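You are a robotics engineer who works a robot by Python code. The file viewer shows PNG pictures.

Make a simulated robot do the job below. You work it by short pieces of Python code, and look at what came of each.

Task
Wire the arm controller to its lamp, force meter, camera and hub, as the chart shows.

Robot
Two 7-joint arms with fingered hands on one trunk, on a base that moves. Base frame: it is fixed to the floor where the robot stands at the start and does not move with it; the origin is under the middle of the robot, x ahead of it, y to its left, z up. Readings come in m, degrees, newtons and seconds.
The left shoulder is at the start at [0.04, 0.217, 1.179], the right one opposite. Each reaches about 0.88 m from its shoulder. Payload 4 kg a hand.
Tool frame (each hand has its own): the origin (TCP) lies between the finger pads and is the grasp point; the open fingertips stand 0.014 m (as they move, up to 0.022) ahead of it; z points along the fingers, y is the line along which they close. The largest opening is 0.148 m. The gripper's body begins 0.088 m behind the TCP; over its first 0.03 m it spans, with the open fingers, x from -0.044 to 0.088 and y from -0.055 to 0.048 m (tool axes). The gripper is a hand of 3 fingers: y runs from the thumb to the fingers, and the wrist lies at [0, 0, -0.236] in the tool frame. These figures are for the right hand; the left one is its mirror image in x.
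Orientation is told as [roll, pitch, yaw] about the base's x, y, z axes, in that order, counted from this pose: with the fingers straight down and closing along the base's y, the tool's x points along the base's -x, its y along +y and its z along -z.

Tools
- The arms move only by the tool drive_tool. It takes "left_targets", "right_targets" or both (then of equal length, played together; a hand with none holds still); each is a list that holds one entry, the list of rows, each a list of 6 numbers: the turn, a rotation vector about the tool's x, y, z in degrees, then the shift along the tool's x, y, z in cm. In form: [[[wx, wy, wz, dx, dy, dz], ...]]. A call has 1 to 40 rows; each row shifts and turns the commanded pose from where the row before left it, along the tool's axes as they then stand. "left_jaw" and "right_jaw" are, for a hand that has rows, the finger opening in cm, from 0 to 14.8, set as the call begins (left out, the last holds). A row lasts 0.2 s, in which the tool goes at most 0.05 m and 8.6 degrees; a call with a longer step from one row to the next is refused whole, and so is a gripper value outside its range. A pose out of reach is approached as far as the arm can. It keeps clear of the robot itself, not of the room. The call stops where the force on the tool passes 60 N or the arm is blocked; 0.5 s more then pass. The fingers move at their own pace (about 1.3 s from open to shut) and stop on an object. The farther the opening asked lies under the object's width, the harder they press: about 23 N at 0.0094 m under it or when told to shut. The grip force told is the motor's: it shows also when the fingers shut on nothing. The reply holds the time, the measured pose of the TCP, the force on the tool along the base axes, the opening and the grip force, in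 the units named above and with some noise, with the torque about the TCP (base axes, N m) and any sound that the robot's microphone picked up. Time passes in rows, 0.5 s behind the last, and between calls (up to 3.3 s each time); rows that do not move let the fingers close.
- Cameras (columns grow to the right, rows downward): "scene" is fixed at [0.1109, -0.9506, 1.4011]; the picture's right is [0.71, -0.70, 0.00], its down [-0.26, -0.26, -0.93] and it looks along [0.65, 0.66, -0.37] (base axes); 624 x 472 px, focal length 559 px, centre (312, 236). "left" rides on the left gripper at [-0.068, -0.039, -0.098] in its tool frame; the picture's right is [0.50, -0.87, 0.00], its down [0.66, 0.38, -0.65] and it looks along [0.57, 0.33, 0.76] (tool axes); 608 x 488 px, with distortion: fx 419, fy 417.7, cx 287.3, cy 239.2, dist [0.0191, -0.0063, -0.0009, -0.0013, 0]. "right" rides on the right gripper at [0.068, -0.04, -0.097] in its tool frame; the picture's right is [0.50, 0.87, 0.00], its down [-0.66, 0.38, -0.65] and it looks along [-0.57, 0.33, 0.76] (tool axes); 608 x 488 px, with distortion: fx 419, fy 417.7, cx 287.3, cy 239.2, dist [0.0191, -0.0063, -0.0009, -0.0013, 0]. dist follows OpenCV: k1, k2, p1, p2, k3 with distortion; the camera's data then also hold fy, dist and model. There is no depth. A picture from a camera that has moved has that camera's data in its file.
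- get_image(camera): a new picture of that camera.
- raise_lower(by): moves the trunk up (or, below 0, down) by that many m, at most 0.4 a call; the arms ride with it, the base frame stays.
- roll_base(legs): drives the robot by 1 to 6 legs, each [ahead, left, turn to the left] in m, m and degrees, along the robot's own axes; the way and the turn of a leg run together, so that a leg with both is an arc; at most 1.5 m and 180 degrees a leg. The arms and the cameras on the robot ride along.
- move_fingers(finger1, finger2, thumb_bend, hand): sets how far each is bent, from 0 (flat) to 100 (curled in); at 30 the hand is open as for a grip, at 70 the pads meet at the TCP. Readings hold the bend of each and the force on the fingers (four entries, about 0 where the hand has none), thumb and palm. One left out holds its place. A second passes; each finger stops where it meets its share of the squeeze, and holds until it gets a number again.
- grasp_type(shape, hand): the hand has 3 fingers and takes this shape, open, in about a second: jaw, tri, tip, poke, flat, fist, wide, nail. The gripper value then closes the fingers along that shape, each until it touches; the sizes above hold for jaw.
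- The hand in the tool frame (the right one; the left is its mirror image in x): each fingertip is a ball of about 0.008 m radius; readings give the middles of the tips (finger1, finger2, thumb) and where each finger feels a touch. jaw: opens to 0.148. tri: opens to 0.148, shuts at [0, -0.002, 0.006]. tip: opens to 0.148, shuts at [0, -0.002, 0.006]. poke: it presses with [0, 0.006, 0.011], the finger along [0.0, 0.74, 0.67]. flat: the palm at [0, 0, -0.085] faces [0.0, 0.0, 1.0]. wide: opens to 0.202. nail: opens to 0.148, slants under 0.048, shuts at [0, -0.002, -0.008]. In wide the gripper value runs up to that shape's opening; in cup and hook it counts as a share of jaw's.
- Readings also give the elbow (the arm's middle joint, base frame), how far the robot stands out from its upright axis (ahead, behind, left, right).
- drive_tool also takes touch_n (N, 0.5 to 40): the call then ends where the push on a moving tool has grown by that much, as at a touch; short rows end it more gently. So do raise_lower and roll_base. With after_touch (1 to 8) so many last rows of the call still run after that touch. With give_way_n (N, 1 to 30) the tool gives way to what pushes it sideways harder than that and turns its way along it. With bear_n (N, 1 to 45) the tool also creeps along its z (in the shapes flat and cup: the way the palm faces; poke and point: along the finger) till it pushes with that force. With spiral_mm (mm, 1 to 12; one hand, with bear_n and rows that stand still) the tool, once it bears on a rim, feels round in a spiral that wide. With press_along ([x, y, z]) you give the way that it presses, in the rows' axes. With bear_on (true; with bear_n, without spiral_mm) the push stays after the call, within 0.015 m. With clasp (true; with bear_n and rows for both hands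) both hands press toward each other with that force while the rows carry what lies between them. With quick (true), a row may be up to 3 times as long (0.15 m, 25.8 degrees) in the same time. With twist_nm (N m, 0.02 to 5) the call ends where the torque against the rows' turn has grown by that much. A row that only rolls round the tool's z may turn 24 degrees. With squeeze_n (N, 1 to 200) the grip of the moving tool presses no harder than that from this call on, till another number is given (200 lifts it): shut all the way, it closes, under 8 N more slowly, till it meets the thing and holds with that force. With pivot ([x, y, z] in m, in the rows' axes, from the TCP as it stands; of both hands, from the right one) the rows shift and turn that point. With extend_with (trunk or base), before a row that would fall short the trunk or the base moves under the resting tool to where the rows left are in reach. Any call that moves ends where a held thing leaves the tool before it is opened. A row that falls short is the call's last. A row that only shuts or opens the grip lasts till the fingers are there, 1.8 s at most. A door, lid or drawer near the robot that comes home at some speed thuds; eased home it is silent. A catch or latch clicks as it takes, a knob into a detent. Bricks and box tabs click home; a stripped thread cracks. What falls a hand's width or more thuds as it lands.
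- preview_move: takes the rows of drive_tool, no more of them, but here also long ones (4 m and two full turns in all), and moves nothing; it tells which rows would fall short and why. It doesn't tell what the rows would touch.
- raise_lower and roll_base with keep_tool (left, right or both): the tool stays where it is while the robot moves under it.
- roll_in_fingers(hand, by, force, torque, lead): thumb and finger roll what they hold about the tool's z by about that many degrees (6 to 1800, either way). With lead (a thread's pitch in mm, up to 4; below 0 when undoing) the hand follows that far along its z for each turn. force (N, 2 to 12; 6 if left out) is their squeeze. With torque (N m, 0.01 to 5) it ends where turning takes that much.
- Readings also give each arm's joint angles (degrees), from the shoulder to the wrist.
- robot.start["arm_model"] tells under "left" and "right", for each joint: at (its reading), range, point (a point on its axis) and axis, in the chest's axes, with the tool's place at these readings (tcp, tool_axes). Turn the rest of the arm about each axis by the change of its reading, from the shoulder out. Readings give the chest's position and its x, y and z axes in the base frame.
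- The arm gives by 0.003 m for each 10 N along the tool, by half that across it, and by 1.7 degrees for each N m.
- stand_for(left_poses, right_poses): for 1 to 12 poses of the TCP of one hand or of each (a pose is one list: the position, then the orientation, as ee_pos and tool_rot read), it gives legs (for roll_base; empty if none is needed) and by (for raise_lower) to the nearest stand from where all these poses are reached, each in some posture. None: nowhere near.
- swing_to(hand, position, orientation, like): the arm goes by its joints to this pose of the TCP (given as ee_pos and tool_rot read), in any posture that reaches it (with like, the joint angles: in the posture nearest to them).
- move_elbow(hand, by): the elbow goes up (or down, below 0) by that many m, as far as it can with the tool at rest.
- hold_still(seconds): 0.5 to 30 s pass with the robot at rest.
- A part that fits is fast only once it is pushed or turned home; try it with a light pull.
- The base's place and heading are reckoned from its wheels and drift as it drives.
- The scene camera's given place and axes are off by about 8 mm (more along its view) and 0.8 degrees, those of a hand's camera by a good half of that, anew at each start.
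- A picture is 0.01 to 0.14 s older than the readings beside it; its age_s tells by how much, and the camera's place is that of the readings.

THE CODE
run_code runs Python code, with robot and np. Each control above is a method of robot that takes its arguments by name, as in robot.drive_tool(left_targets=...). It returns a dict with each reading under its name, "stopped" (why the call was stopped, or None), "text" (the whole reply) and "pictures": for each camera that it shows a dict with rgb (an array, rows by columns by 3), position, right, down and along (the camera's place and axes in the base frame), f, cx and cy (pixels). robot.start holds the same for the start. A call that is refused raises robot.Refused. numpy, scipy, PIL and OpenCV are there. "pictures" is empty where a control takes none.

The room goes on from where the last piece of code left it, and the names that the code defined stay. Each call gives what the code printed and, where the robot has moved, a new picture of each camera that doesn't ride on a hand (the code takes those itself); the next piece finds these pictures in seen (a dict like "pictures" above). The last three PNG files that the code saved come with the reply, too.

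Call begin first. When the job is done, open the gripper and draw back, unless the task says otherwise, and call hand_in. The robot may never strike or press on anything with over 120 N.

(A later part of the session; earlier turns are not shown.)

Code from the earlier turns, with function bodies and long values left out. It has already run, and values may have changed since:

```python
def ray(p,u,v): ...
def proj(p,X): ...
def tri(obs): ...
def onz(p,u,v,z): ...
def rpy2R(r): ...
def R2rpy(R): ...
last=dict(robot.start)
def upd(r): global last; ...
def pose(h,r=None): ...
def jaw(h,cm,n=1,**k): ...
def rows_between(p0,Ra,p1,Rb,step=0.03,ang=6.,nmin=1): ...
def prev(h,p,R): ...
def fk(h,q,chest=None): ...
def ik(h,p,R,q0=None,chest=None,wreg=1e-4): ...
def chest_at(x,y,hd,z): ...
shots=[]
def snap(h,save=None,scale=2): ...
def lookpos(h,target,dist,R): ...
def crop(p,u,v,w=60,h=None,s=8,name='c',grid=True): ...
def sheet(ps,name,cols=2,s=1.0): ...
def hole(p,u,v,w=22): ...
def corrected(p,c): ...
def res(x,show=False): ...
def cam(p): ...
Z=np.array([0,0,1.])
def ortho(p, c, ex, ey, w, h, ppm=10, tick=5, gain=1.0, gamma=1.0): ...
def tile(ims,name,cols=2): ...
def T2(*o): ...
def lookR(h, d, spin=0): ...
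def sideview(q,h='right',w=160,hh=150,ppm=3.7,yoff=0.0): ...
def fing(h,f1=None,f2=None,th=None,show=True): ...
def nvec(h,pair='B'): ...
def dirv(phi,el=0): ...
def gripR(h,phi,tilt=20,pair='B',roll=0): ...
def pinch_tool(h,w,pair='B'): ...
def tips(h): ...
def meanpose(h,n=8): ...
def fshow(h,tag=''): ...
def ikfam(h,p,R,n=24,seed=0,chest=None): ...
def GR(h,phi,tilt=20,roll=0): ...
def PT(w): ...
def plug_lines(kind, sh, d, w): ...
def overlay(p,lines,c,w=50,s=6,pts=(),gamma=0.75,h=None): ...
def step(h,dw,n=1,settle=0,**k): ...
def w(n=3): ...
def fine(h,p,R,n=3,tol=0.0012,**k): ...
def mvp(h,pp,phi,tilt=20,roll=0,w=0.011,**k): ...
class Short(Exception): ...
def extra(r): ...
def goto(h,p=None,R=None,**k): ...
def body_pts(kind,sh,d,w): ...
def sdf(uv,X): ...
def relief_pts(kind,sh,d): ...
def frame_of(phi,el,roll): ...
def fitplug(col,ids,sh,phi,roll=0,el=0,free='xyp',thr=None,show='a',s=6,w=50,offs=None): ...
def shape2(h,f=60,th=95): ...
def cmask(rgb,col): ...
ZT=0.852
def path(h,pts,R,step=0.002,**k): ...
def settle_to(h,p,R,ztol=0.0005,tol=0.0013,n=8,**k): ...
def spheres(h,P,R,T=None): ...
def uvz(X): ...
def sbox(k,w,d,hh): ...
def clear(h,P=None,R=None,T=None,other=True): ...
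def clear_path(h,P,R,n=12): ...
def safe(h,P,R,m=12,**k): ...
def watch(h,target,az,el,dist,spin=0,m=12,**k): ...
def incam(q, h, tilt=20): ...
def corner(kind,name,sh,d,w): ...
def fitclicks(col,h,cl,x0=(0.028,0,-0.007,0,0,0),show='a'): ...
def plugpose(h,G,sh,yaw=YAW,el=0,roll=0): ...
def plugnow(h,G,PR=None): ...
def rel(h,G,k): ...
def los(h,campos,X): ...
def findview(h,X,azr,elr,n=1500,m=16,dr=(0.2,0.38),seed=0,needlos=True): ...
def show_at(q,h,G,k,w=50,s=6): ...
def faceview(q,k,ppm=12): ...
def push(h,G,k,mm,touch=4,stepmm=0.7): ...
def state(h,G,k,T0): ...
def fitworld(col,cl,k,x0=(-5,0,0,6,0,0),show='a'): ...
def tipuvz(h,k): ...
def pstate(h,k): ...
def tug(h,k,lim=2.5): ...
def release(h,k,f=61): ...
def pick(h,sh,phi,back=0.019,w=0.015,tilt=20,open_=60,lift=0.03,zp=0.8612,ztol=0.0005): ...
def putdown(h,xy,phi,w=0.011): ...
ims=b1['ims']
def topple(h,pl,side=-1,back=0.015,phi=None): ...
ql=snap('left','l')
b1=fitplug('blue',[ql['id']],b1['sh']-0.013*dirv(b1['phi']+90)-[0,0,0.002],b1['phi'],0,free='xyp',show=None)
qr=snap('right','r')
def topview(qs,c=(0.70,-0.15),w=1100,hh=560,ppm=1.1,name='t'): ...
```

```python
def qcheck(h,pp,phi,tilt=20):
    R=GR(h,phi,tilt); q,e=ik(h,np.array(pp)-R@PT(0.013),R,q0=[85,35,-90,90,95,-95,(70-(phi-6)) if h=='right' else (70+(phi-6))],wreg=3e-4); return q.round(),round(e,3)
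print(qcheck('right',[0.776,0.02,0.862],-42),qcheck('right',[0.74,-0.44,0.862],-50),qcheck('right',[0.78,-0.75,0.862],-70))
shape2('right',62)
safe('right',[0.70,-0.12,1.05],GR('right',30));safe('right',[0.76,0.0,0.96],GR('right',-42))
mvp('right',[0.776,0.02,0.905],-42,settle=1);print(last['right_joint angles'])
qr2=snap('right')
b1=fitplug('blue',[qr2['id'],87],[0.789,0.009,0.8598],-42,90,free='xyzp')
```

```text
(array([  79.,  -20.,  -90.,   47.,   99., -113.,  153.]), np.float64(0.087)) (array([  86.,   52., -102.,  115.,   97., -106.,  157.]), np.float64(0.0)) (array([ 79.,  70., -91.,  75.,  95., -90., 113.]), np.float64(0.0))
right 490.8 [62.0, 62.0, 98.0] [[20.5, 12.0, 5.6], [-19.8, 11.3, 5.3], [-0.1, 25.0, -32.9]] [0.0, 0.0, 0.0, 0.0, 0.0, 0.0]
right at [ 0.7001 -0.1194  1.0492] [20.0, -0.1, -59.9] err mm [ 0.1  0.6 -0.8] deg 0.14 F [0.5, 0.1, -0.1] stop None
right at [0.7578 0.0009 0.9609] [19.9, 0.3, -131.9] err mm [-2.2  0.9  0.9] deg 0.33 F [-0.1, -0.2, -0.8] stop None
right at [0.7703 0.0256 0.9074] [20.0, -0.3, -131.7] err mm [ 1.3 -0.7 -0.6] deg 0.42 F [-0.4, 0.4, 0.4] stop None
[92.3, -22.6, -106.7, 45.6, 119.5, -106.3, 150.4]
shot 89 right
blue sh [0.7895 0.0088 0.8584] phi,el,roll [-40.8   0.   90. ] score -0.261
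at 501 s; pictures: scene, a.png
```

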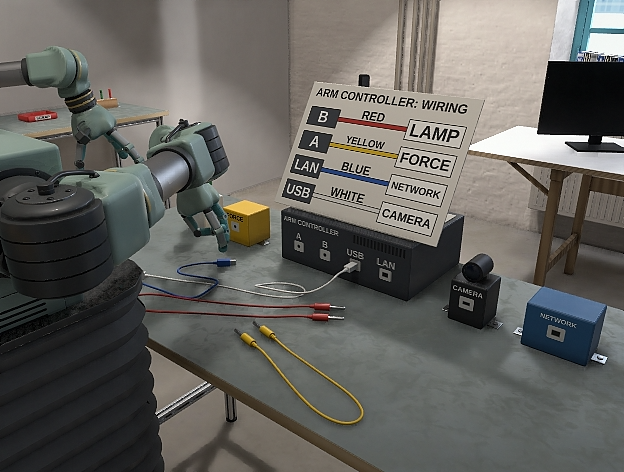

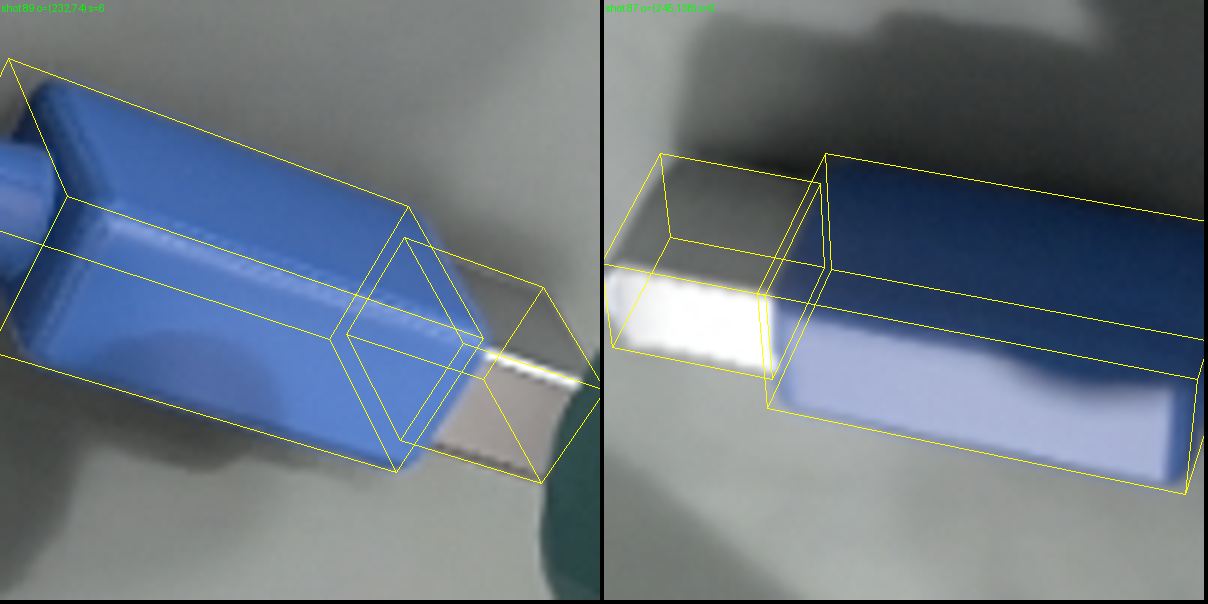

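```python
mvp('right',[0.776,0.02,0.905],-41,tilt=0);print(last['right_joint angles'])
pick('right',b1['sh'],b1['phi'],w=0.011,open_=62,zp=0.8625,ztol=0.001,back=0.016,tilt=0)
print(last['right_joint angles'])
watch('left',[0.68,0.0,0.855],-70,-48,0.42)
mvp('right',[0.77,-0.08,0.99],-45,tilt=0,step=0.012)
mvp('right',[0.75,-0.30,0.99],-50,tilt=0,step=0.012); print(last['right_joint angles'])
qs=[snap('left')]
mvp('right',[0.745,-0.42,0.91],-50,tilt=0,step=0.012); print(last['right_joint angles'])
def putdown(h,xy,phi,w=0.011,tilt=20):
    mvp(h,[*xy,0.875],phi,w=w,step=0.012,tilt=tilt)
    r=mvp(h,[*xy,0.855],phi,w=w,step=0.0015,touch_n=2,tilt=tilt)
    assert tips(h)[:2,2].max()<0.869,tips(h)
    fing(h,66,66,show=False);fing(h,60,60)
    goto(h,pose(h)[0]+[0,0,0.035],step=0.01)
putdown('right',[0.75,-0.445],-50,tilt=0)
qs+=[snap('left'),snap('right')]
sheet(qs,'r')
```

```text
right at [0.7705 0.0243 0.9114] [0.1, 0.1, -131.4] err mm [ 0.4 -0.8  0.4] deg 0.42 F [-0.2, 0.4, 0.4] stop None
[89.9, -15.4, -96.2, 43.1, 126.4, -103.1, 138.1]
settled 1 [ 0.7  0.6 -0.8] [0.3, -0.4, -0.2]
right bend [68.0, 69.0, 99.0] tips [[12.0, 4.0, 5.3], [-10.9, 3.5, 4.8], [-0.1, 25.4, -30.5]] ff [6.0, 5.9, 0.0, 0.0, 0.0, 0.1] grip 5.5 F [-0.6, -0.2, -0.3] 
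[[0.0056, 0.0042, 0.005], [-0.0055, 0.0025, 0.0056], None] [[0.7838 0.0308 0.8626]
 [0.7684 0.0138 0.8631]]
right at [0.7718 0.0245 0.8975] [0.1, 0.4, -130.3] err mm [-1.1  0.2 -0.4] deg 0.65 F [-0.1, -0.3, -0.5] stop None
 509.5 [68.0, 68.0, 99.0] [[12.0, 4.0, 5.3], [-10.9, 3.5, 4.8], [0.0, 25.7, -30.4]] [5.9, 5.9, 0.0, 0.1, 0.1, 0.0]
[[0.0062, 0.0038, 0.0051], [-0.0059, 0.0037, 0.0057], None]
[88.2, -15.3, -95.6, 42.9, 124.0, -102.0, 136.4]
left at [0.6118 0.1865 1.0716] [0.5, 0.9, 140.1] err mm [-1.  -1.  -0.1] deg 0.17 F [-0.6, 0.0, -0.1] stop None
right at [ 0.7643 -0.076   0.9957] [-0.1, -0.5, -134.9] err mm [-0.2 -1.5 -0.3] deg 0.52 F [-1.3, 0.0, -0.6] stop None
right at [ 0.7447 -0.2941  0.9954] [-0.2, 0.2, -140.2] err mm [-0.3 -0.1 -0.6] deg 0.35 F [0.2, -0.5, 0.5] stop None
[103.0, 37.7, -98.5, 101.0, 133.4, -105.7, 152.2]
shot 90 left
right at [ 0.7411 -0.4125  0.9156] [0.2, 0.1, -140.2] err mm [ 1.1  1.5 -0.4] deg 0.3 F [-0.2, -0.6, -0.6] stop None
[92.7, 53.9, -97.1, 104.7, 121.7, -102.0, 138.7]
right at [ 0.7432 -0.4399  0.8803] [0.1, 0.1, -140.2] err mm [-1.8 -0.9 -0.7] deg 0.25 F [0.2, -0.1, -0.2] stop None
right at [ 0.7453 -0.4377  0.8656] [-0.3, 0.0, -139.6] err mm [0.3 1.3 4.6] deg 0.5 F [0.2, -0.2, 1.1] stop stopped in row 12 (right hand): the force on the tool changed by as much as was asked; the commanded pose now lies on the row's line, as far along as the tool got
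right bend [60.0, 60.0, 96.0] tips [[21.4, 13.6, 5.5], [-22.7, 12.4, 6.0], [0.3, 26.6, -30.2]] ff [0.1, 0.1, 0.0, 0.0, 0.0, 0.0] grip 0.1 F [0.0, -0.6, 0.2] 
right at [ 0.7449 -0.4398  0.9015] [-0.3, 0.0, -139.6] err mm [-0.3 -2.   1.3] deg 0.0 F [0.0, -0.3, -0.8] stop None
shot 91 left
shot 92 right
at 534 s; pictures: scene, r.png
```

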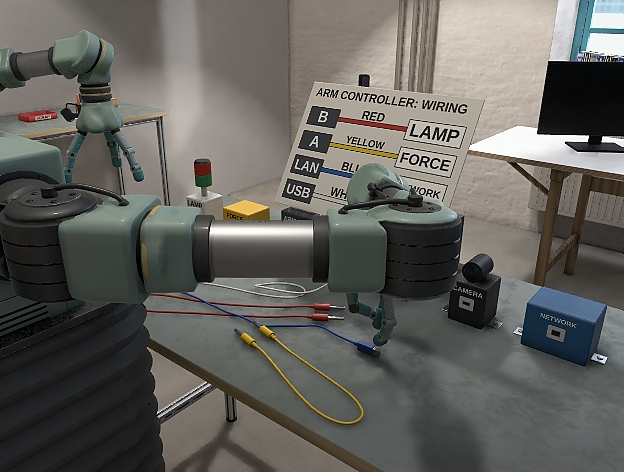

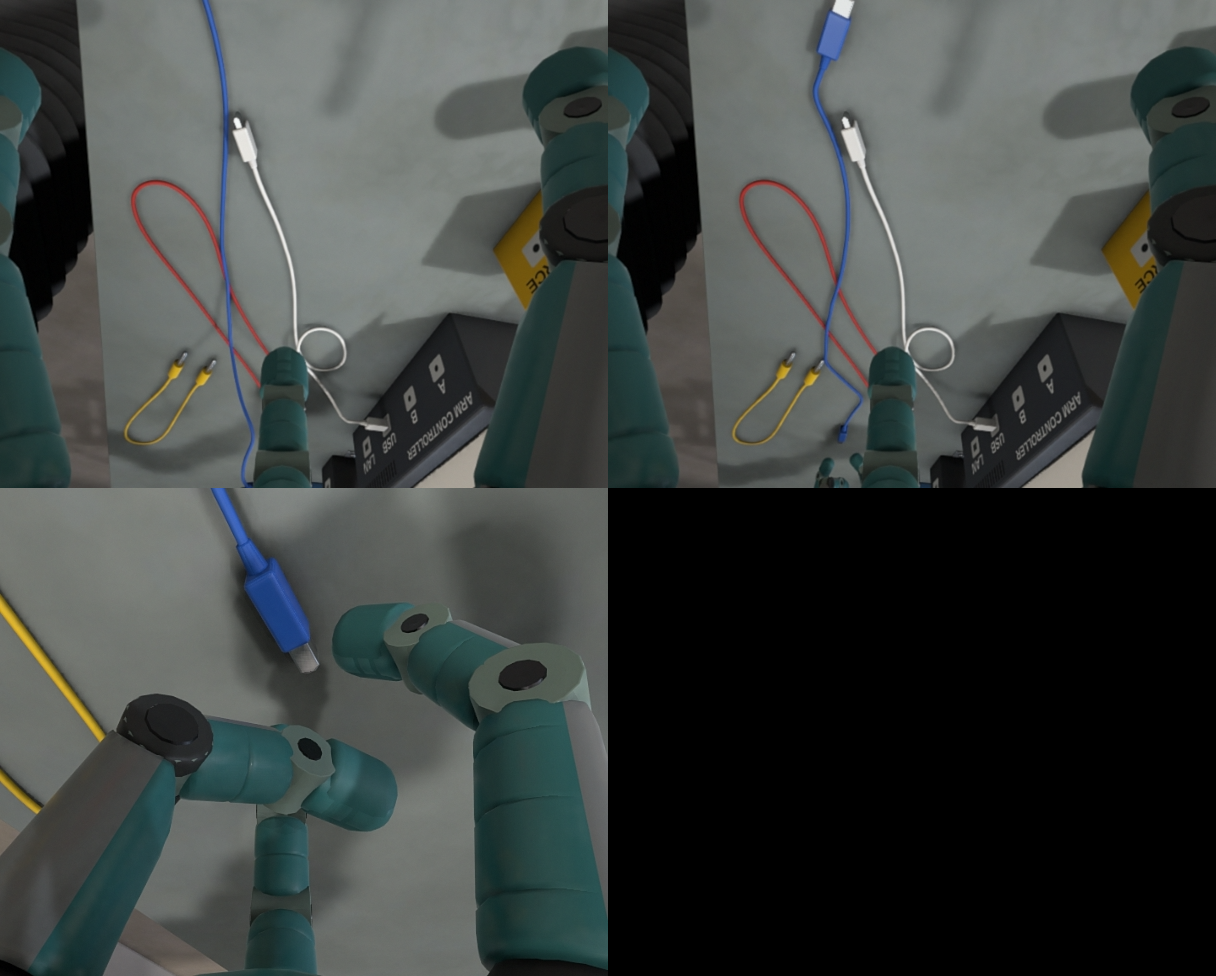

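```python
q=shots[92]
b1=fitplug('blue',[92],onz(cam(q),293,155,0.859),-90,90,free='xyp')
print(qcheck('right',[0.745,-0.45,0.862],-74,0),qcheck('right',[0.80,-0.70,0.862],-85,20),qcheck('right',[0.80,-0.70,0.862],-60,20))
```

```text
blue sh [ 0.7489 -0.4469  0.859 ] phi,el,roll [-81.7   0.   90. ] score -0.272
(array([ 84.,  56., -94., 101., 115., -98., 155.]), np.float64(0.0)) (array([  81.,   61.,  -92.,   71.,  101., -101.,  136.]), np.float64(0.0)) (array([ 80.,  68., -91.,  81.,  94., -91., 111.]), np.float64(0.0))
at 534 s; pictures: a.png
```

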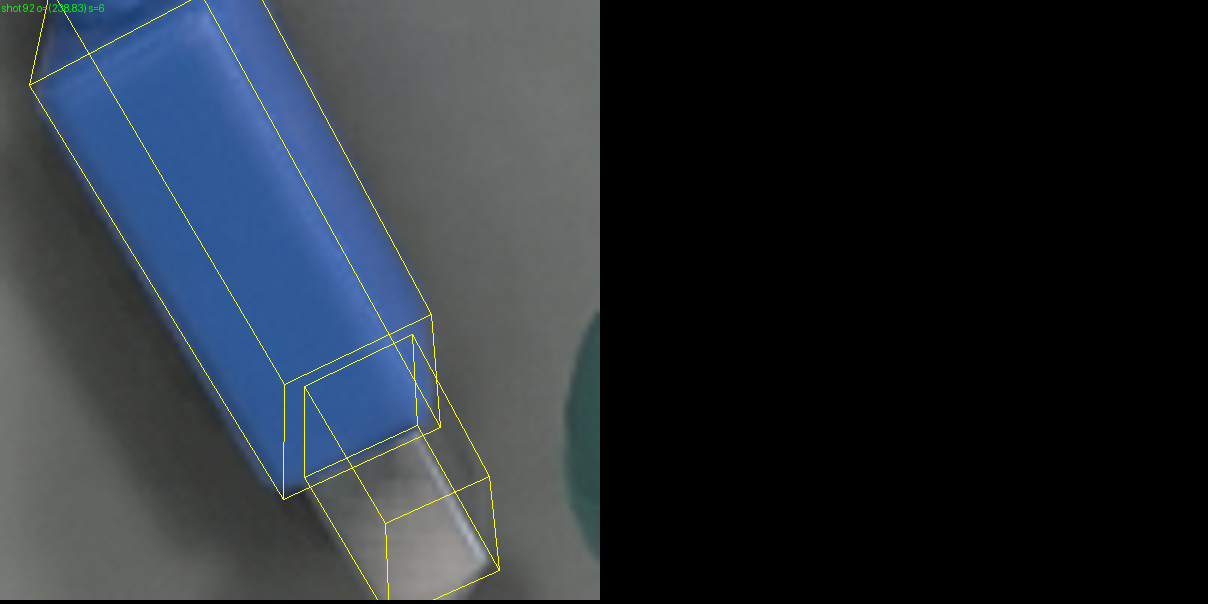

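```python
c_=b1['sh']-0.016*b1['d']
mvp('right',[c_[0],c_[1],0.895],-76,tilt=0)
pick('right',c_+0.016*dirv(-76),-76,w=0.011,open_=61,zp=0.8625,ztol=0.001,back=0.016,tilt=0)
print(last['right_joint angles'])
qs=[]
mvp('right',[0.77,-0.46,1.0],-70,tilt=0,step=0.012);qs.append(snap('left'))
mvp('right',[0.79,-0.58,0.98],-70,tilt=0,step=0.01);qs.append(snap('left'))
mvp('right',[0.80,-0.68,0.89],-70,tilt=0,step=0.01)
putdown('right',[0.805,-0.69],-70,tilt=0)
qs+=[snap('left'),snap('right')]
sheet(qs,'r')
```

```text
right at [ 0.7454 -0.4223  0.9001] [-0.2, -0.3, -166.2] err mm [ 0.7  1.2 -0.9] deg 0.41 F [0.2, 0.4, 0.2] stop None
settled 3 [0.4 0.1 0.3] [0.2, -0.4, -0.4]
right bend [68.0, 68.0, 98.0] tips [[12.5, 3.1, 4.6], [-12.0, 3.2, 4.8], [0.1, 26.4, -30.6]] ff [6.7, 6.7, 0.1, 0.1, 0.0, 0.1] grip 6.9 F [-0.7, -0.2, 0.7] 
[[0.0061, 0.0026, 0.0049], [-0.0062, 0.0038, 0.0048], None] [[ 0.7582 -0.4242  0.8643]
 [ 0.7345 -0.4304  0.8642]]
right at [ 0.7447 -0.4258  0.8987] [-0.4, -0.1, -166.1] err mm [-0.6 -1.5 -0.2] deg 0.42 F [-0.6, -0.5, -0.2] stop None
 543.8 [68.0, 68.0, 98.0] [[12.5, 3.1, 4.6], [-12.0, 3.2, 4.8], [-0.6, 26.7, -31.5]] [6.6, 6.7, 0.1, 0.1, 0.0, 0.1]
[[0.0059, 0.0028, 0.0049], [-0.006, 0.0042, 0.0054], None]
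[93.2, 54.6, -100.9, 102.5, 119.9, -97.4, 159.6]
right at [ 0.7673 -0.4514  1.0054] [0.3, 0.3, -160.2] err mm [-0.   1.3 -0.6] deg 0.47 F [0.8, -0.2, 0.1] stop None
shot 93 left
right at [ 0.7871 -0.5729  0.9851] [-0.4, 0.2, -159.6] err mm [-0.2 -0.2 -0.9] deg 0.6 F [0.5, -0.2, -0.1] stop None
shot 94 left
right at [ 0.7962 -0.6741  0.8981] [0.4, -0.3, -160.1] err mm [-1.1 -1.4  2.1] deg 0.51 F [0.7, -0.6, -0.4] stop None
right at [ 0.8045 -0.6826  0.8797] [0.0, 0.1, -160.1] err mm [ 2.2  0.1 -1.3] deg 0.14 F [0.6, 1.0, 0.4] stop None
right at [ 0.8023 -0.6811  0.8684] [0.1, 0.2, -160.1] err mm [-0.   1.6  7.4] deg 0.25 F [-0.6, -0.8, 0.9] stop stopped in row 12 (right hand): the force on the tool changed by as much as was asked; the commanded pose now lies on the row's line, as far along as the tool got
right bend [60.0, 60.0, 96.0] tips [[23.7, 13.6, 5.8], [-23.0, 13.3, 6.1], [-0.2, 26.2, -28.7]] ff [0.0, 0.1, 0.0, 0.0, 0.0, 0.0] grip 0.0 F [0.1, 0.0, -0.8] 
right at [ 0.8028 -0.681   0.9038] [-0.3, -0.1, -160.1] err mm [0.3 0.1 0.7] deg 0.1 F [-0.4, -0.4, 0.1] stop None
shot 95 left
shot 96 right
at 561 s; pictures: scene, r.png
```

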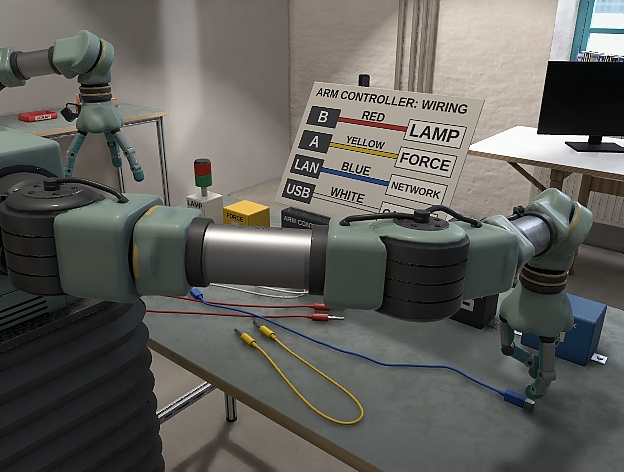

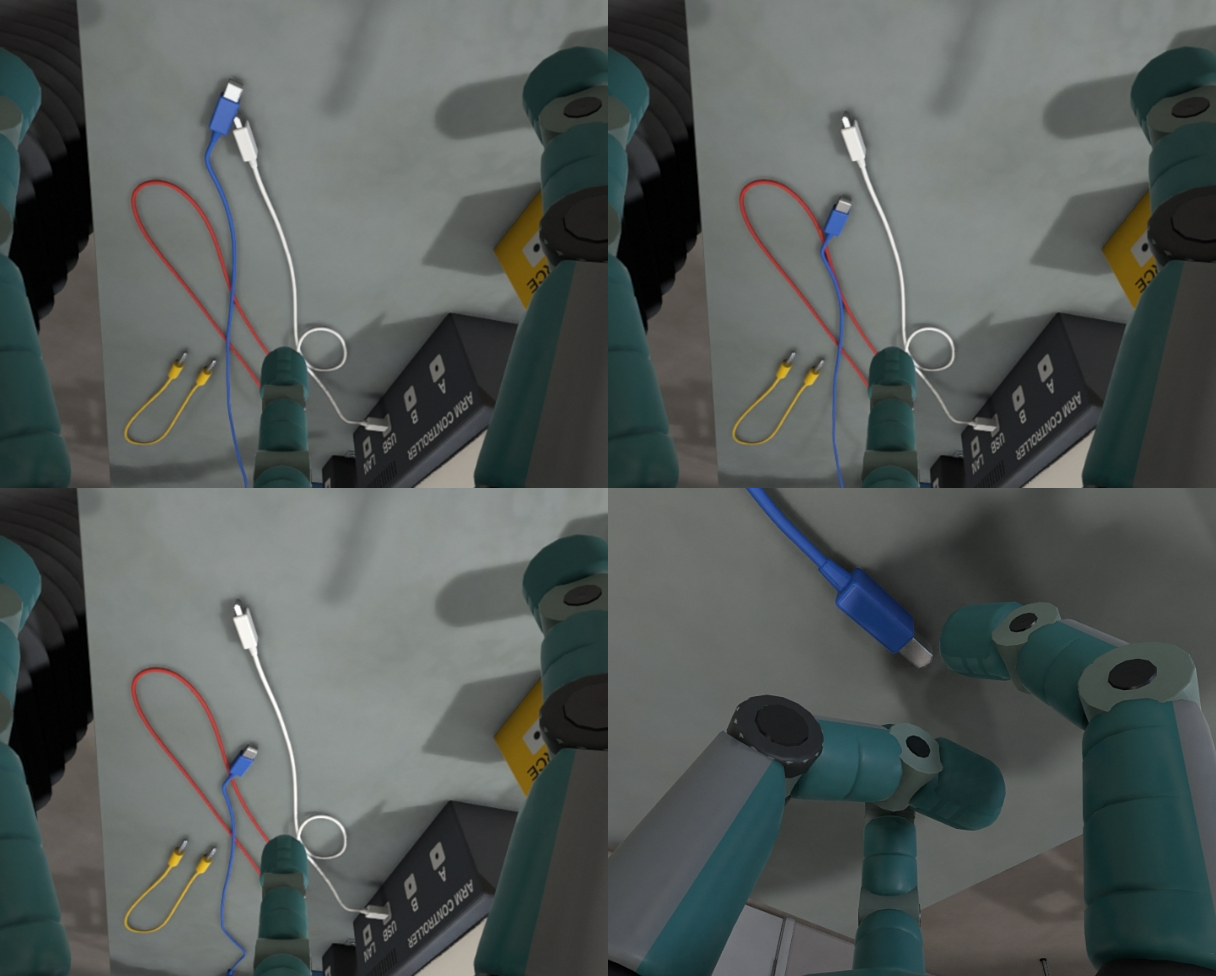

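```python
def hoverfit(h,pl,roll,tilt=20,z=0.90,phi=None,show='a',free='xyp'):
    phi=pl['phi'] if phi is None else phi
    c_=pl['sh']-0.012*pl['d']; R=GR(h,phi,tilt); safe(h,np.array([c_[0],c_[1],z])-R@PT(0.013),R,step=0.015,settle=1,quiet=True,m=8)
    q=snap(h); sh=pl['sh'].copy(); sh[2]=ZT+(0.0075 if roll==90 or pl['kind']=='ban' else 0.0055)
    return fitplug(pl['col'],[q['id']],sh,pl['phi'],roll,free=free,show=show,s=4,w=75)
b1=fitplug('blue',[96],onz(cam(96),293,150,0.859),-82,90,free='xyp',show=None)
fing('right',56,56)
b1=hoverfit('right',b1,90,show=None); ims=b1['ims']; print(last['right_joint angles'])
topple('right',b1,-1)
qr=snap('right')
f0=fitplug('blue',[qr['id']],b1['sh']-0.013*dirv(b1['phi']+90)-[0,0,0.002],b1['phi'],0,free='xyp',show=None,s=4,w=75)
tile(ims+f0['ims'],'a')
```

```text
blue sh [ 0.8039 -0.6906  0.859 ] phi,el,roll [-84.3   0.   90. ] score -0.291
right bend [56.0, 56.0, 96.0] tips [[29.1, 17.2, 5.9], [-29.1, 17.3, 5.5], [-0.2, 26.2, -28.7]] ff [0.0, 0.1, 0.1, 0.0, 0.1, 0.1] grip 0.1 F [0.1, -0.2, 0.2] 
shot 97 right
blue sh [ 0.804  -0.6901  0.8595] phi,el,roll [-83.9   0.   90. ] score -0.298
[90.6, 61.5, -101.0, 77.1, 105.4, -103.3, 140.7]
right fine [ 0.788  -0.6571  0.8714] err [0.5 1.4 0.7] 0.67 F [0.5, -0.4, -0.3] q [  87.   62. -101.   81.  103. -100.  143.] 
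path end err [ 0.1 -0.2  1.2] [0.3, 0.0, 2.4] []
[[ 0.7841 -0.6744  0.8724]
 [ 0.7306 -0.6829  0.8714]] [[0.0226, 0.0118, 0.0094], None, None]
shot 98 right
blue sh [ 0.7729 -0.6903  0.8575] phi,el,roll [-97.5   0.    0. ] score -0.263
at 575 s; pictures: scene, a.png
```

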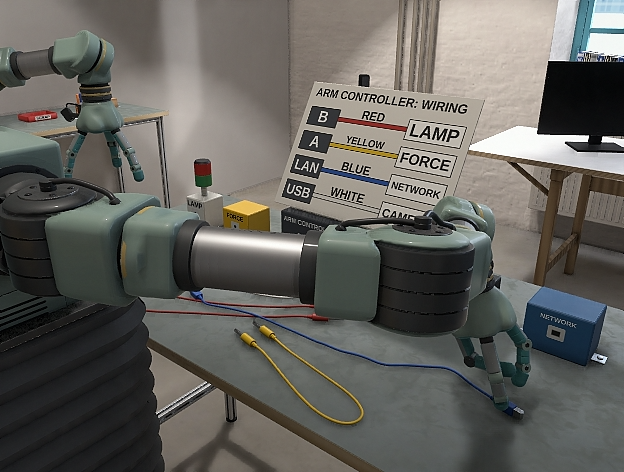

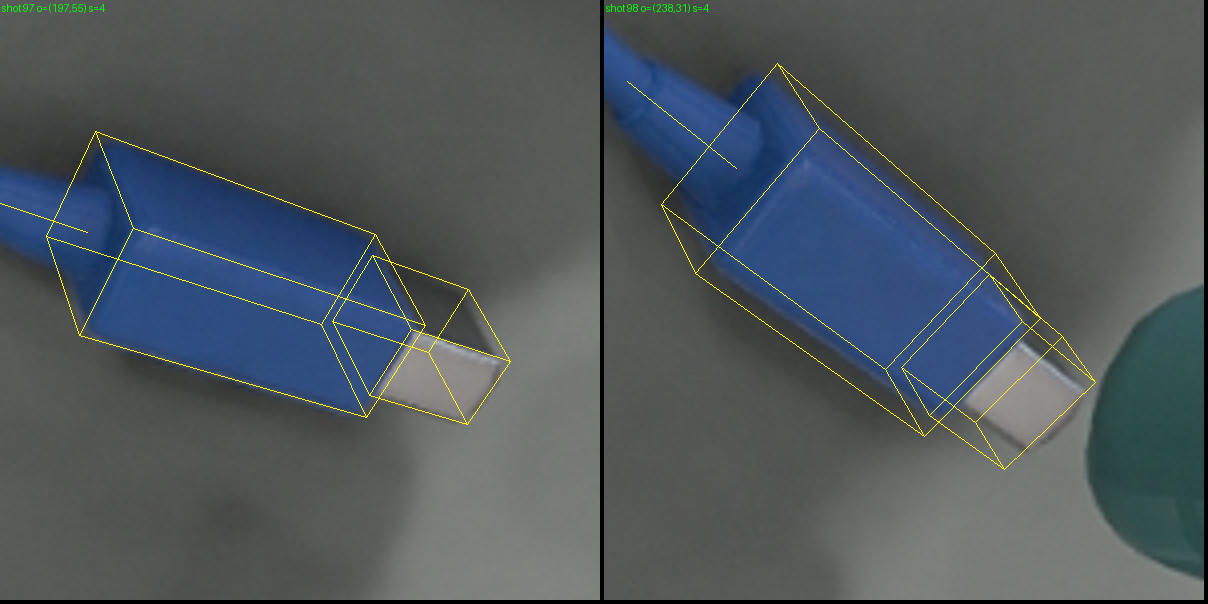

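```python
b1=fitplug('blue',[qr['id']],f0['sh']+[0,0,0.002],f0['phi'],90,free='xyp',show=None,s=4,w=75)
b1=hoverfit('right',b1,90,show=None,phi=-88); ims=b1['ims']; print(last['right_joint angles'])
topple('right',b1,+1,phi=-88)
qr=snap('right')
f0=fitplug('blue',[qr['id']],b1['sh']+0.015*dirv(b1['phi']+90)-[0,0,0.002],b1['phi'],0,free='xyp',show=None,s=4,w=75)
tile(ims+f0['ims'],'a')
```

```text
blue sh [ 0.7749 -0.6878  0.8595] phi,el,roll [-95.3   0.   90. ] score -0.265
shot 99 right
blue sh [ 0.7743 -0.69    0.8595] phi,el,roll [-95.6   0.   90. ] score -0.282
[91.0, 64.7, -101.1, 83.5, 107.0, -106.4, 148.8]
right fine [ 0.7869 -0.6558  0.8701] err [-1.4 -1.4 -0.2] 0.47 F [-0.4, 0.0, 0.5] q [  90.   61. -105.   80.  105. -101.  147.] 
path end err [-0.   2.2  2.3] [-0.7, 1.3, 4.7] []
[[ 0.8489 -0.6714  0.8712]
 [ 0.7881 -0.675   0.8718]] [None, [-0.0333, 0.0132, 0.0161], None]
shot 100 right
blue sh [ 0.7744 -0.6899  0.8575] phi,el,roll [-98.8   0.    0. ] score -0.261
at 589 s; pictures: scene, a.png
```

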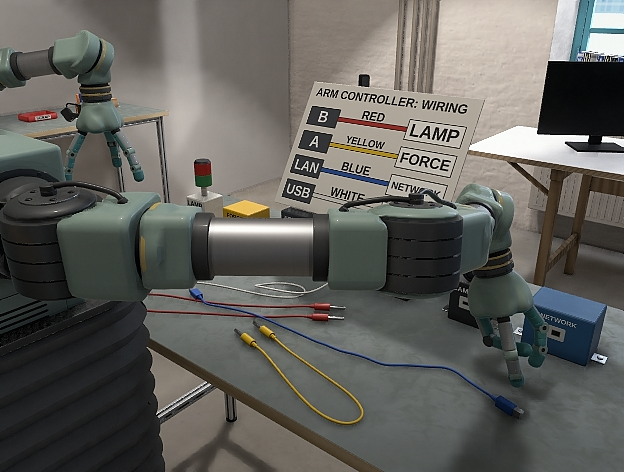

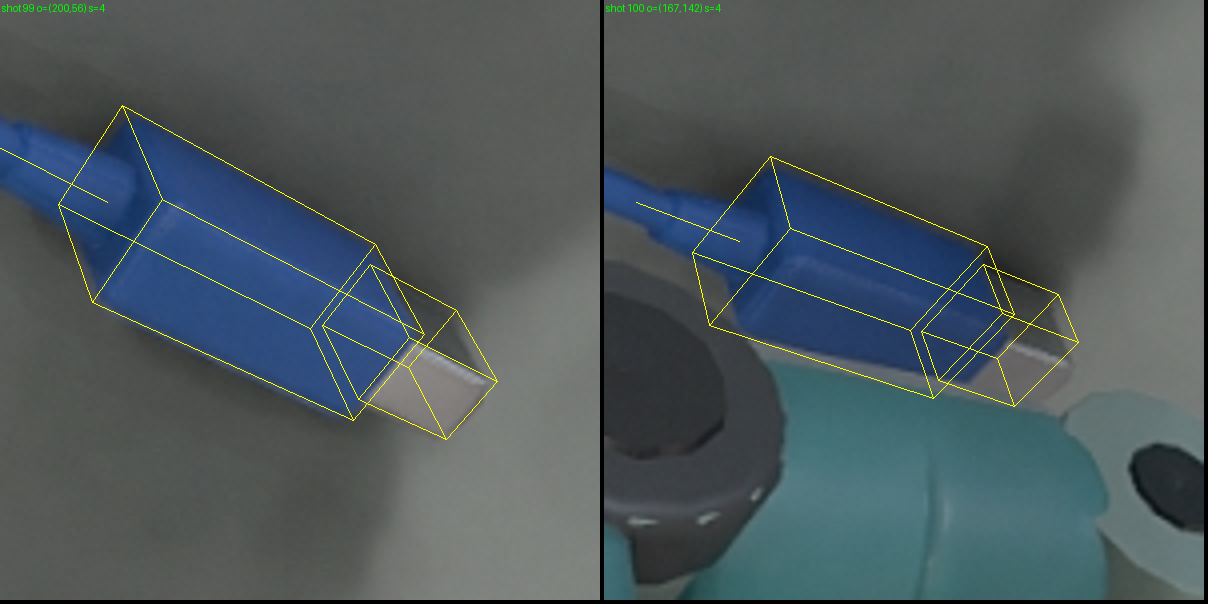

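```python
def topple(h,pl,side=-1,back=0.015,phi=None,pts=((-10.5,19.5),(-5.5,21.5),(0,22),(7,20.5),(12,18.5)),look=True):
    phi=pl['phi'] if phi is None else phi
    R=GR(h,phi,20); l=dirv(pl['phi']+90)
    T=np.array(last[h+'_fingertips'])[:2]; T=T[np.argmax((T@R.T)@l*-side)]
    c=pl['sh']-back*pl['d']; c[2]=ZT
    f=lambda s,z:c+side*l*s/1000+Z*z/1000-R@T
    for a_ in ((-16,19),(14,19)): assert min(v for k,v in clear(h,f(*a_),R).items() if k!='table')>8
    goto(h,f(-16,36),R,step=0.015,quiet=True)
    fine(h,f(-16,19.5),R,step=0.004,n=3,tol=0.001)
    ims=[]
    for a_ in pts:
        path(h,[f(*a_)],R,step=0.0015,touch_n=10)
        t=(pose(h)[0]+R@T-c)*1000; print('  tip s,z',round(t@l*side,1),round(t[2],1))
        if look: ims.append(overlay(snap(h),[],c+Z*0.008+side*l*0.008,w=100,s=2))
    goto(h,pose(h)[0]+[0,0,0.006],R,step=0.001,quiet=True)
    goto(h,pose(h)[0]+[0,0,0.024],R,step=0.01,quiet=True)
    ims.append(overlay(snap(h),[],c+Z*0.008+side*l*0.008,w=100,s=2))
    tile(ims,'b',3)
topple('right',b1,-1,phi=-88)
```

```text
right fine [ 0.7622 -0.6596  0.8726] err [1.2 0.6 0.8] 0.46 F [0.1, -0.2, -0.3] q [  90.   65. -105.   87.  104. -101.  150.] 
path end err [-0.4 -1.1  1.2] [-0.4, 0.3, 0.5] []
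  tip s,z -10.2 20.7
shot 101 right
path end err [ 0.2 -0.7 -2.1] [-0.7, 0.1, 0.2] []
  tip s,z -5.8 19.4
shot 102 right
path end err [ 0.7  0.  -0.2] [-0.8, 0.8, 1.1] []
  tip s,z -0.7 21.8
shot 103 right
path end err [-1.7 -0.3  2. ] [0.3, 0.7, -1.2] []
  tip s,z 8.6 22.5
shot 104 right
path end err [ 1.7 -0.7  0.6] [2.0, -0.9, 4.2] []
  tip s,z 10.2 19.1
shot 105 right
shot 106 right
at 604 s; pictures: scene, b.png
```

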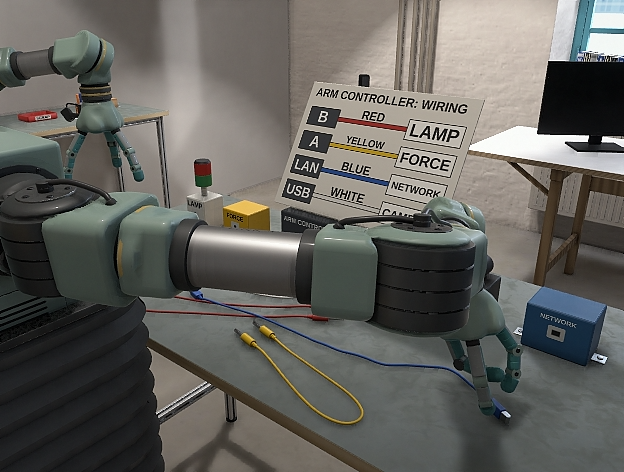

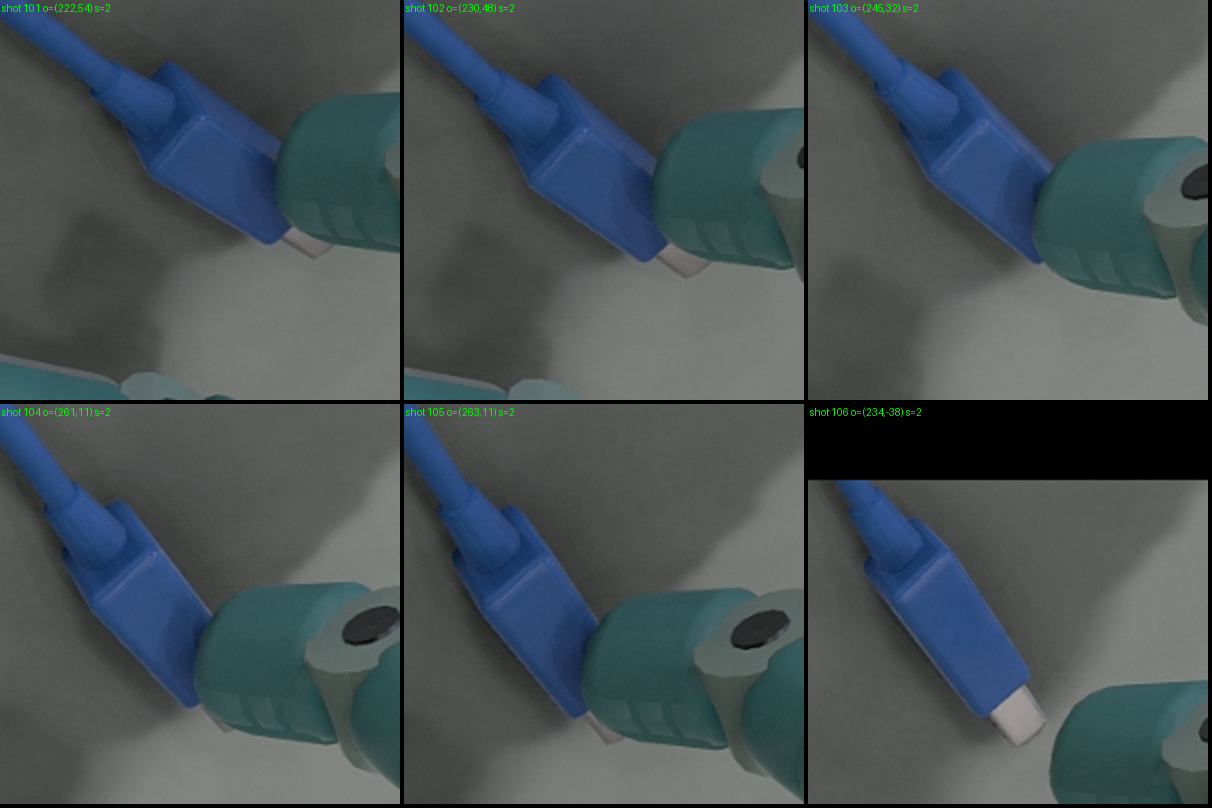

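```python
safe('right',[0.74,-0.58,0.98],GR('right',-40),m=5)
safe('right',[0.68,-0.30,0.98],GR('right',40))
q=snap('left'); 
X=onz(cam(q),246,266,0.858);print(X)
b2=fitplug('blue',[q['id']],X,70,0,free='xyp',show=None); ims=b2['ims']
fing('right',60,60)
b2=hoverfit('right',b2,0,show=None); print(last['right_joint angles'])
qr=shots[-1]; ql=snap('left')
b2=fitplug('blue',[qr['id'],ql['id']],b2['sh'],b2['phi'],0,free='xyzpe',s=4,w=75)
sheet([qr,ql],'r')
```

```text
right at [ 0.7396 -0.5809  0.9807] [20.1, 0.1, -129.9] err mm [-0.4 -0.9  0.7] deg 0.17 F [-0.4, -0.8, -0.2] stop None
right at [ 0.6801 -0.2993  0.9808] [20.2, 0.0, -50.0] err mm [0.1 0.7 0.8] deg 0.2 F [-0.4, -0.5, 0.3] stop None
shot 107 left
[ 0.6517 -0.0449  0.858 ]
blue sh [ 0.6527 -0.0518  0.858 ] phi,el,roll [80.  0.  0.] score -0.21
right bend [60.0, 60.0, 96.0] tips [[24.4, 12.9, 6.4], [-23.1, 13.4, 6.3], [0.3, 26.4, -29.5]] ff [0.1, 0.0, 0.0, 0.0, 0.0, 0.0] grip 0.0 F [-0.2, -0.2, 0.5] 
shot 108 right
blue sh [ 0.6523 -0.0474  0.8575] phi,el,roll [80.1  0.   0. ] score -0.213
[78.4, 19.5, -86.8, 113.1, 99.0, -88.8, 46.2]
shot 109 left
blue sh [ 0.6517 -0.0486  0.8591] phi,el,roll [78.6 -2.4  0. ] score -0.201
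at 615 s; pictures: scene, a.png, r.png
```

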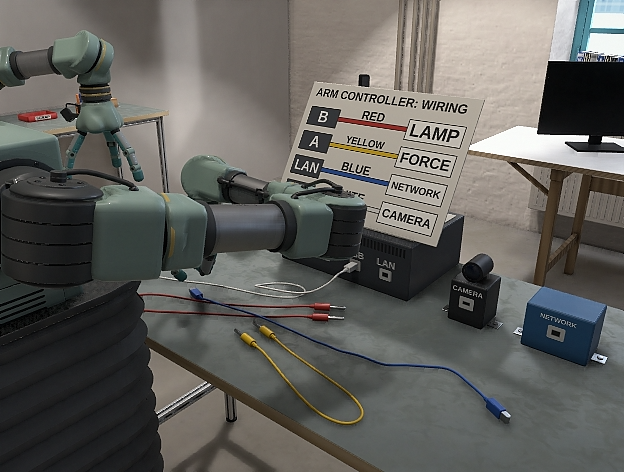

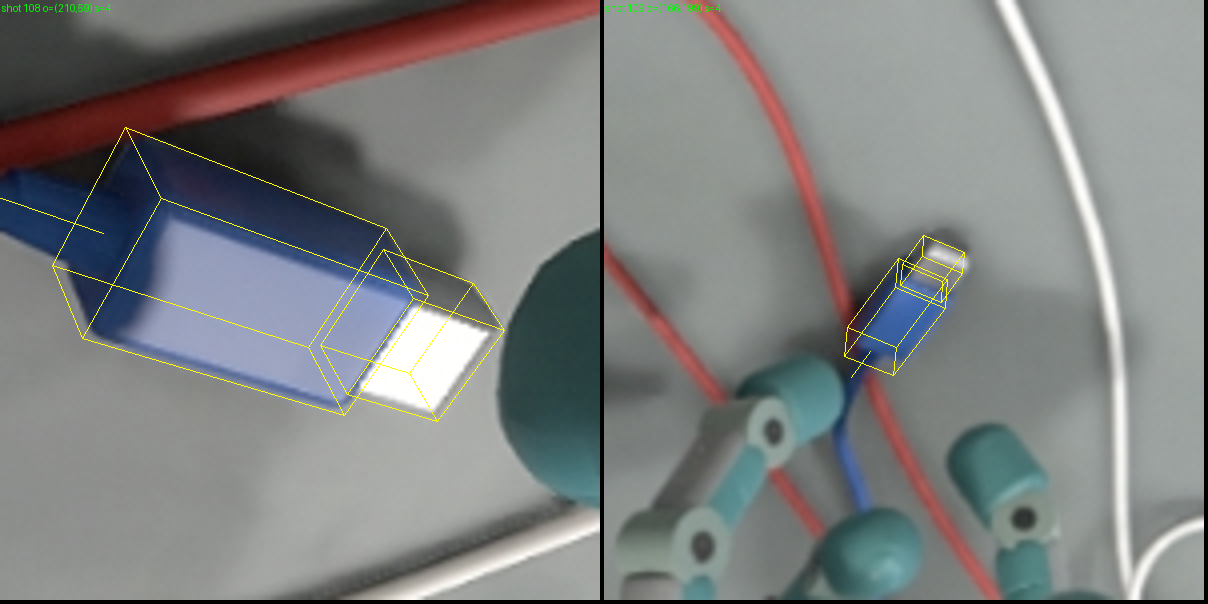

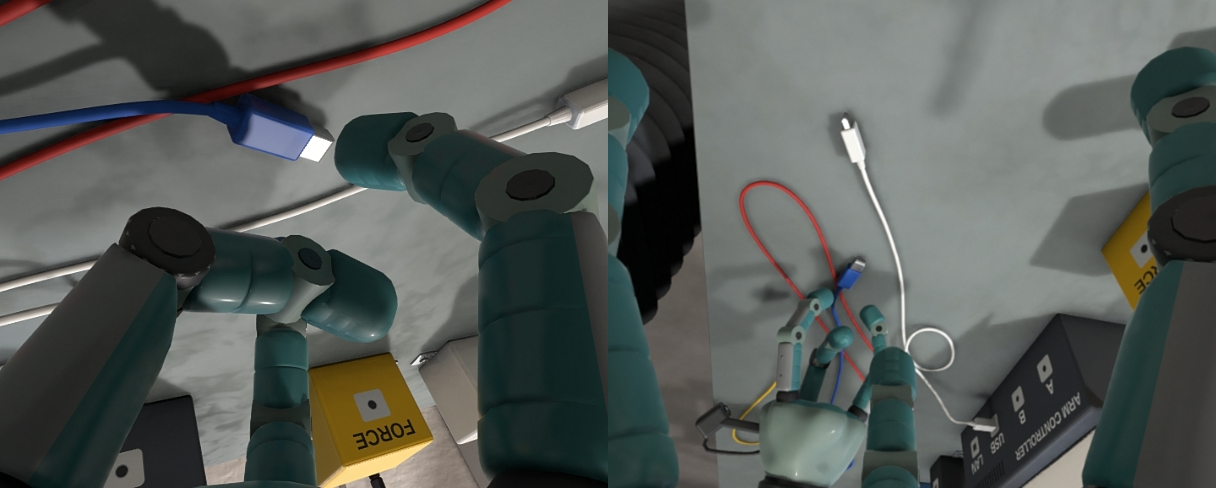

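```python
pick('right',b2['sh'],b2['phi'],back=0.007,open_=62,lift=0.004,zp=0.862)
P,R=pose('right')
goto('right',P+0.027*dirv(25),R,step=0.004)
r=goto('right',pose('right')[0]-[0,0,0.008],R,step=0.001,touch_n=1.5); print(tips('right')[:2])
assert tips('right')[:2,2].max()<0.866
fing('right',65,65);fing('right',60,60)
goto('right',pose('right')[0]+[0,0,0.035]-0.012*b2['d'],R,step=0.01,settle=1)
qr=snap('right');ql=snap('left')
b2=fitplug('blue',[qr['id'],ql['id']],b2['sh']+0.027*dirv(25)-0.003*b2['d'],b2['phi'],0,free='xyzpe',s=4,w=75)
sheet([qr,ql],'r')
```

```text
settled 2 [ 0.3 -0.8 -0.3] [0.0, -0.6, 0.4]
right bend [66.0, 66.0, 97.0] tips [[14.0, 5.9, 5.6], [-13.7, 4.9, 6.1], [-0.6, 26.0, -29.3]] ff [6.6, 6.7, 0.0, 0.0, 0.0, 0.0] grip 7.2 F [0.3, 2.1, 2.8] 
[[0.0085, 0.0056, 0.0067], [-0.0084, 0.0053, 0.0062], None] [[ 0.6366 -0.056   0.8638]
 [ 0.6636 -0.0622  0.863 ]]
right at [ 0.6474 -0.0658  0.8685] [19.9, -0.2, -11.8] err mm [-1.5  0.3 -2.5] deg 0.42 F [-0.1, -0.2, -0.1] stop None
 621.6 [66.0, 67.0, 96.0] [[14.1, 4.9, 5.7], [-13.1, 5.2, 6.3], [0.4, 26.1, -29.9]] [6.1, 6.2, 0.1, 0.1, 0.0, 0.1]
[[0.0089, 0.0048, 0.0079], [-0.0073, 0.0038, 0.0073], None]
right at [ 0.6722 -0.0538  0.8704] [19.8, -0.2, -11.8] err mm [0.3 0.6 1.9] deg 0.1 F [-0.3, -0.2, 0.5] stop None
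right at [ 0.672  -0.0548  0.8675] [19.8, -0.1, -11.8] err mm [-0.2 -1.   5.1] deg 0.14 F [0.3, -0.3, 0.1] stop stopped in row 6 (right hand): the force on the tool changed by as much as was asked; the commanded pose now lies on the row's line, as far along as the tool got
[[ 0.6595 -0.0455  0.8638]
 [ 0.6859 -0.0512  0.863 ]]
right bend [64.0, 64.0, 97.0] tips [[16.2, 7.5, 6.0], [-15.5, 7.9, 6.2], [0.0, 25.5, -28.8]] ff [0.1, 0.1, 0.0, 0.0, 0.0, 0.0] grip 0.0 F [0.6, 0.0, 0.3] 
right bend [60.0, 60.0, 96.0] tips [[23.7, 13.0, 6.3], [-23.0, 13.0, 6.1], [0.0, 25.5, -28.8]] ff [0.0, 0.1, 0.0, 0.1, 0.0, 0.0] grip 0.0 F [-0.1, -0.3, -1.1] 
right at [ 0.671  -0.0673  0.9023] [19.8, -0.2, -11.8] err mm [ 1.7 -0.3 -0.4] deg 0.1 F [-0.2, 0.8, -1.0] stop None
shot 110 right
shot 111 left
blue sh [ 0.6722 -0.0399  0.8618] phi,el,roll [83.3  5.2  0. ] score -0.199
at 629 s; pictures: scene, a.png, r.png
```

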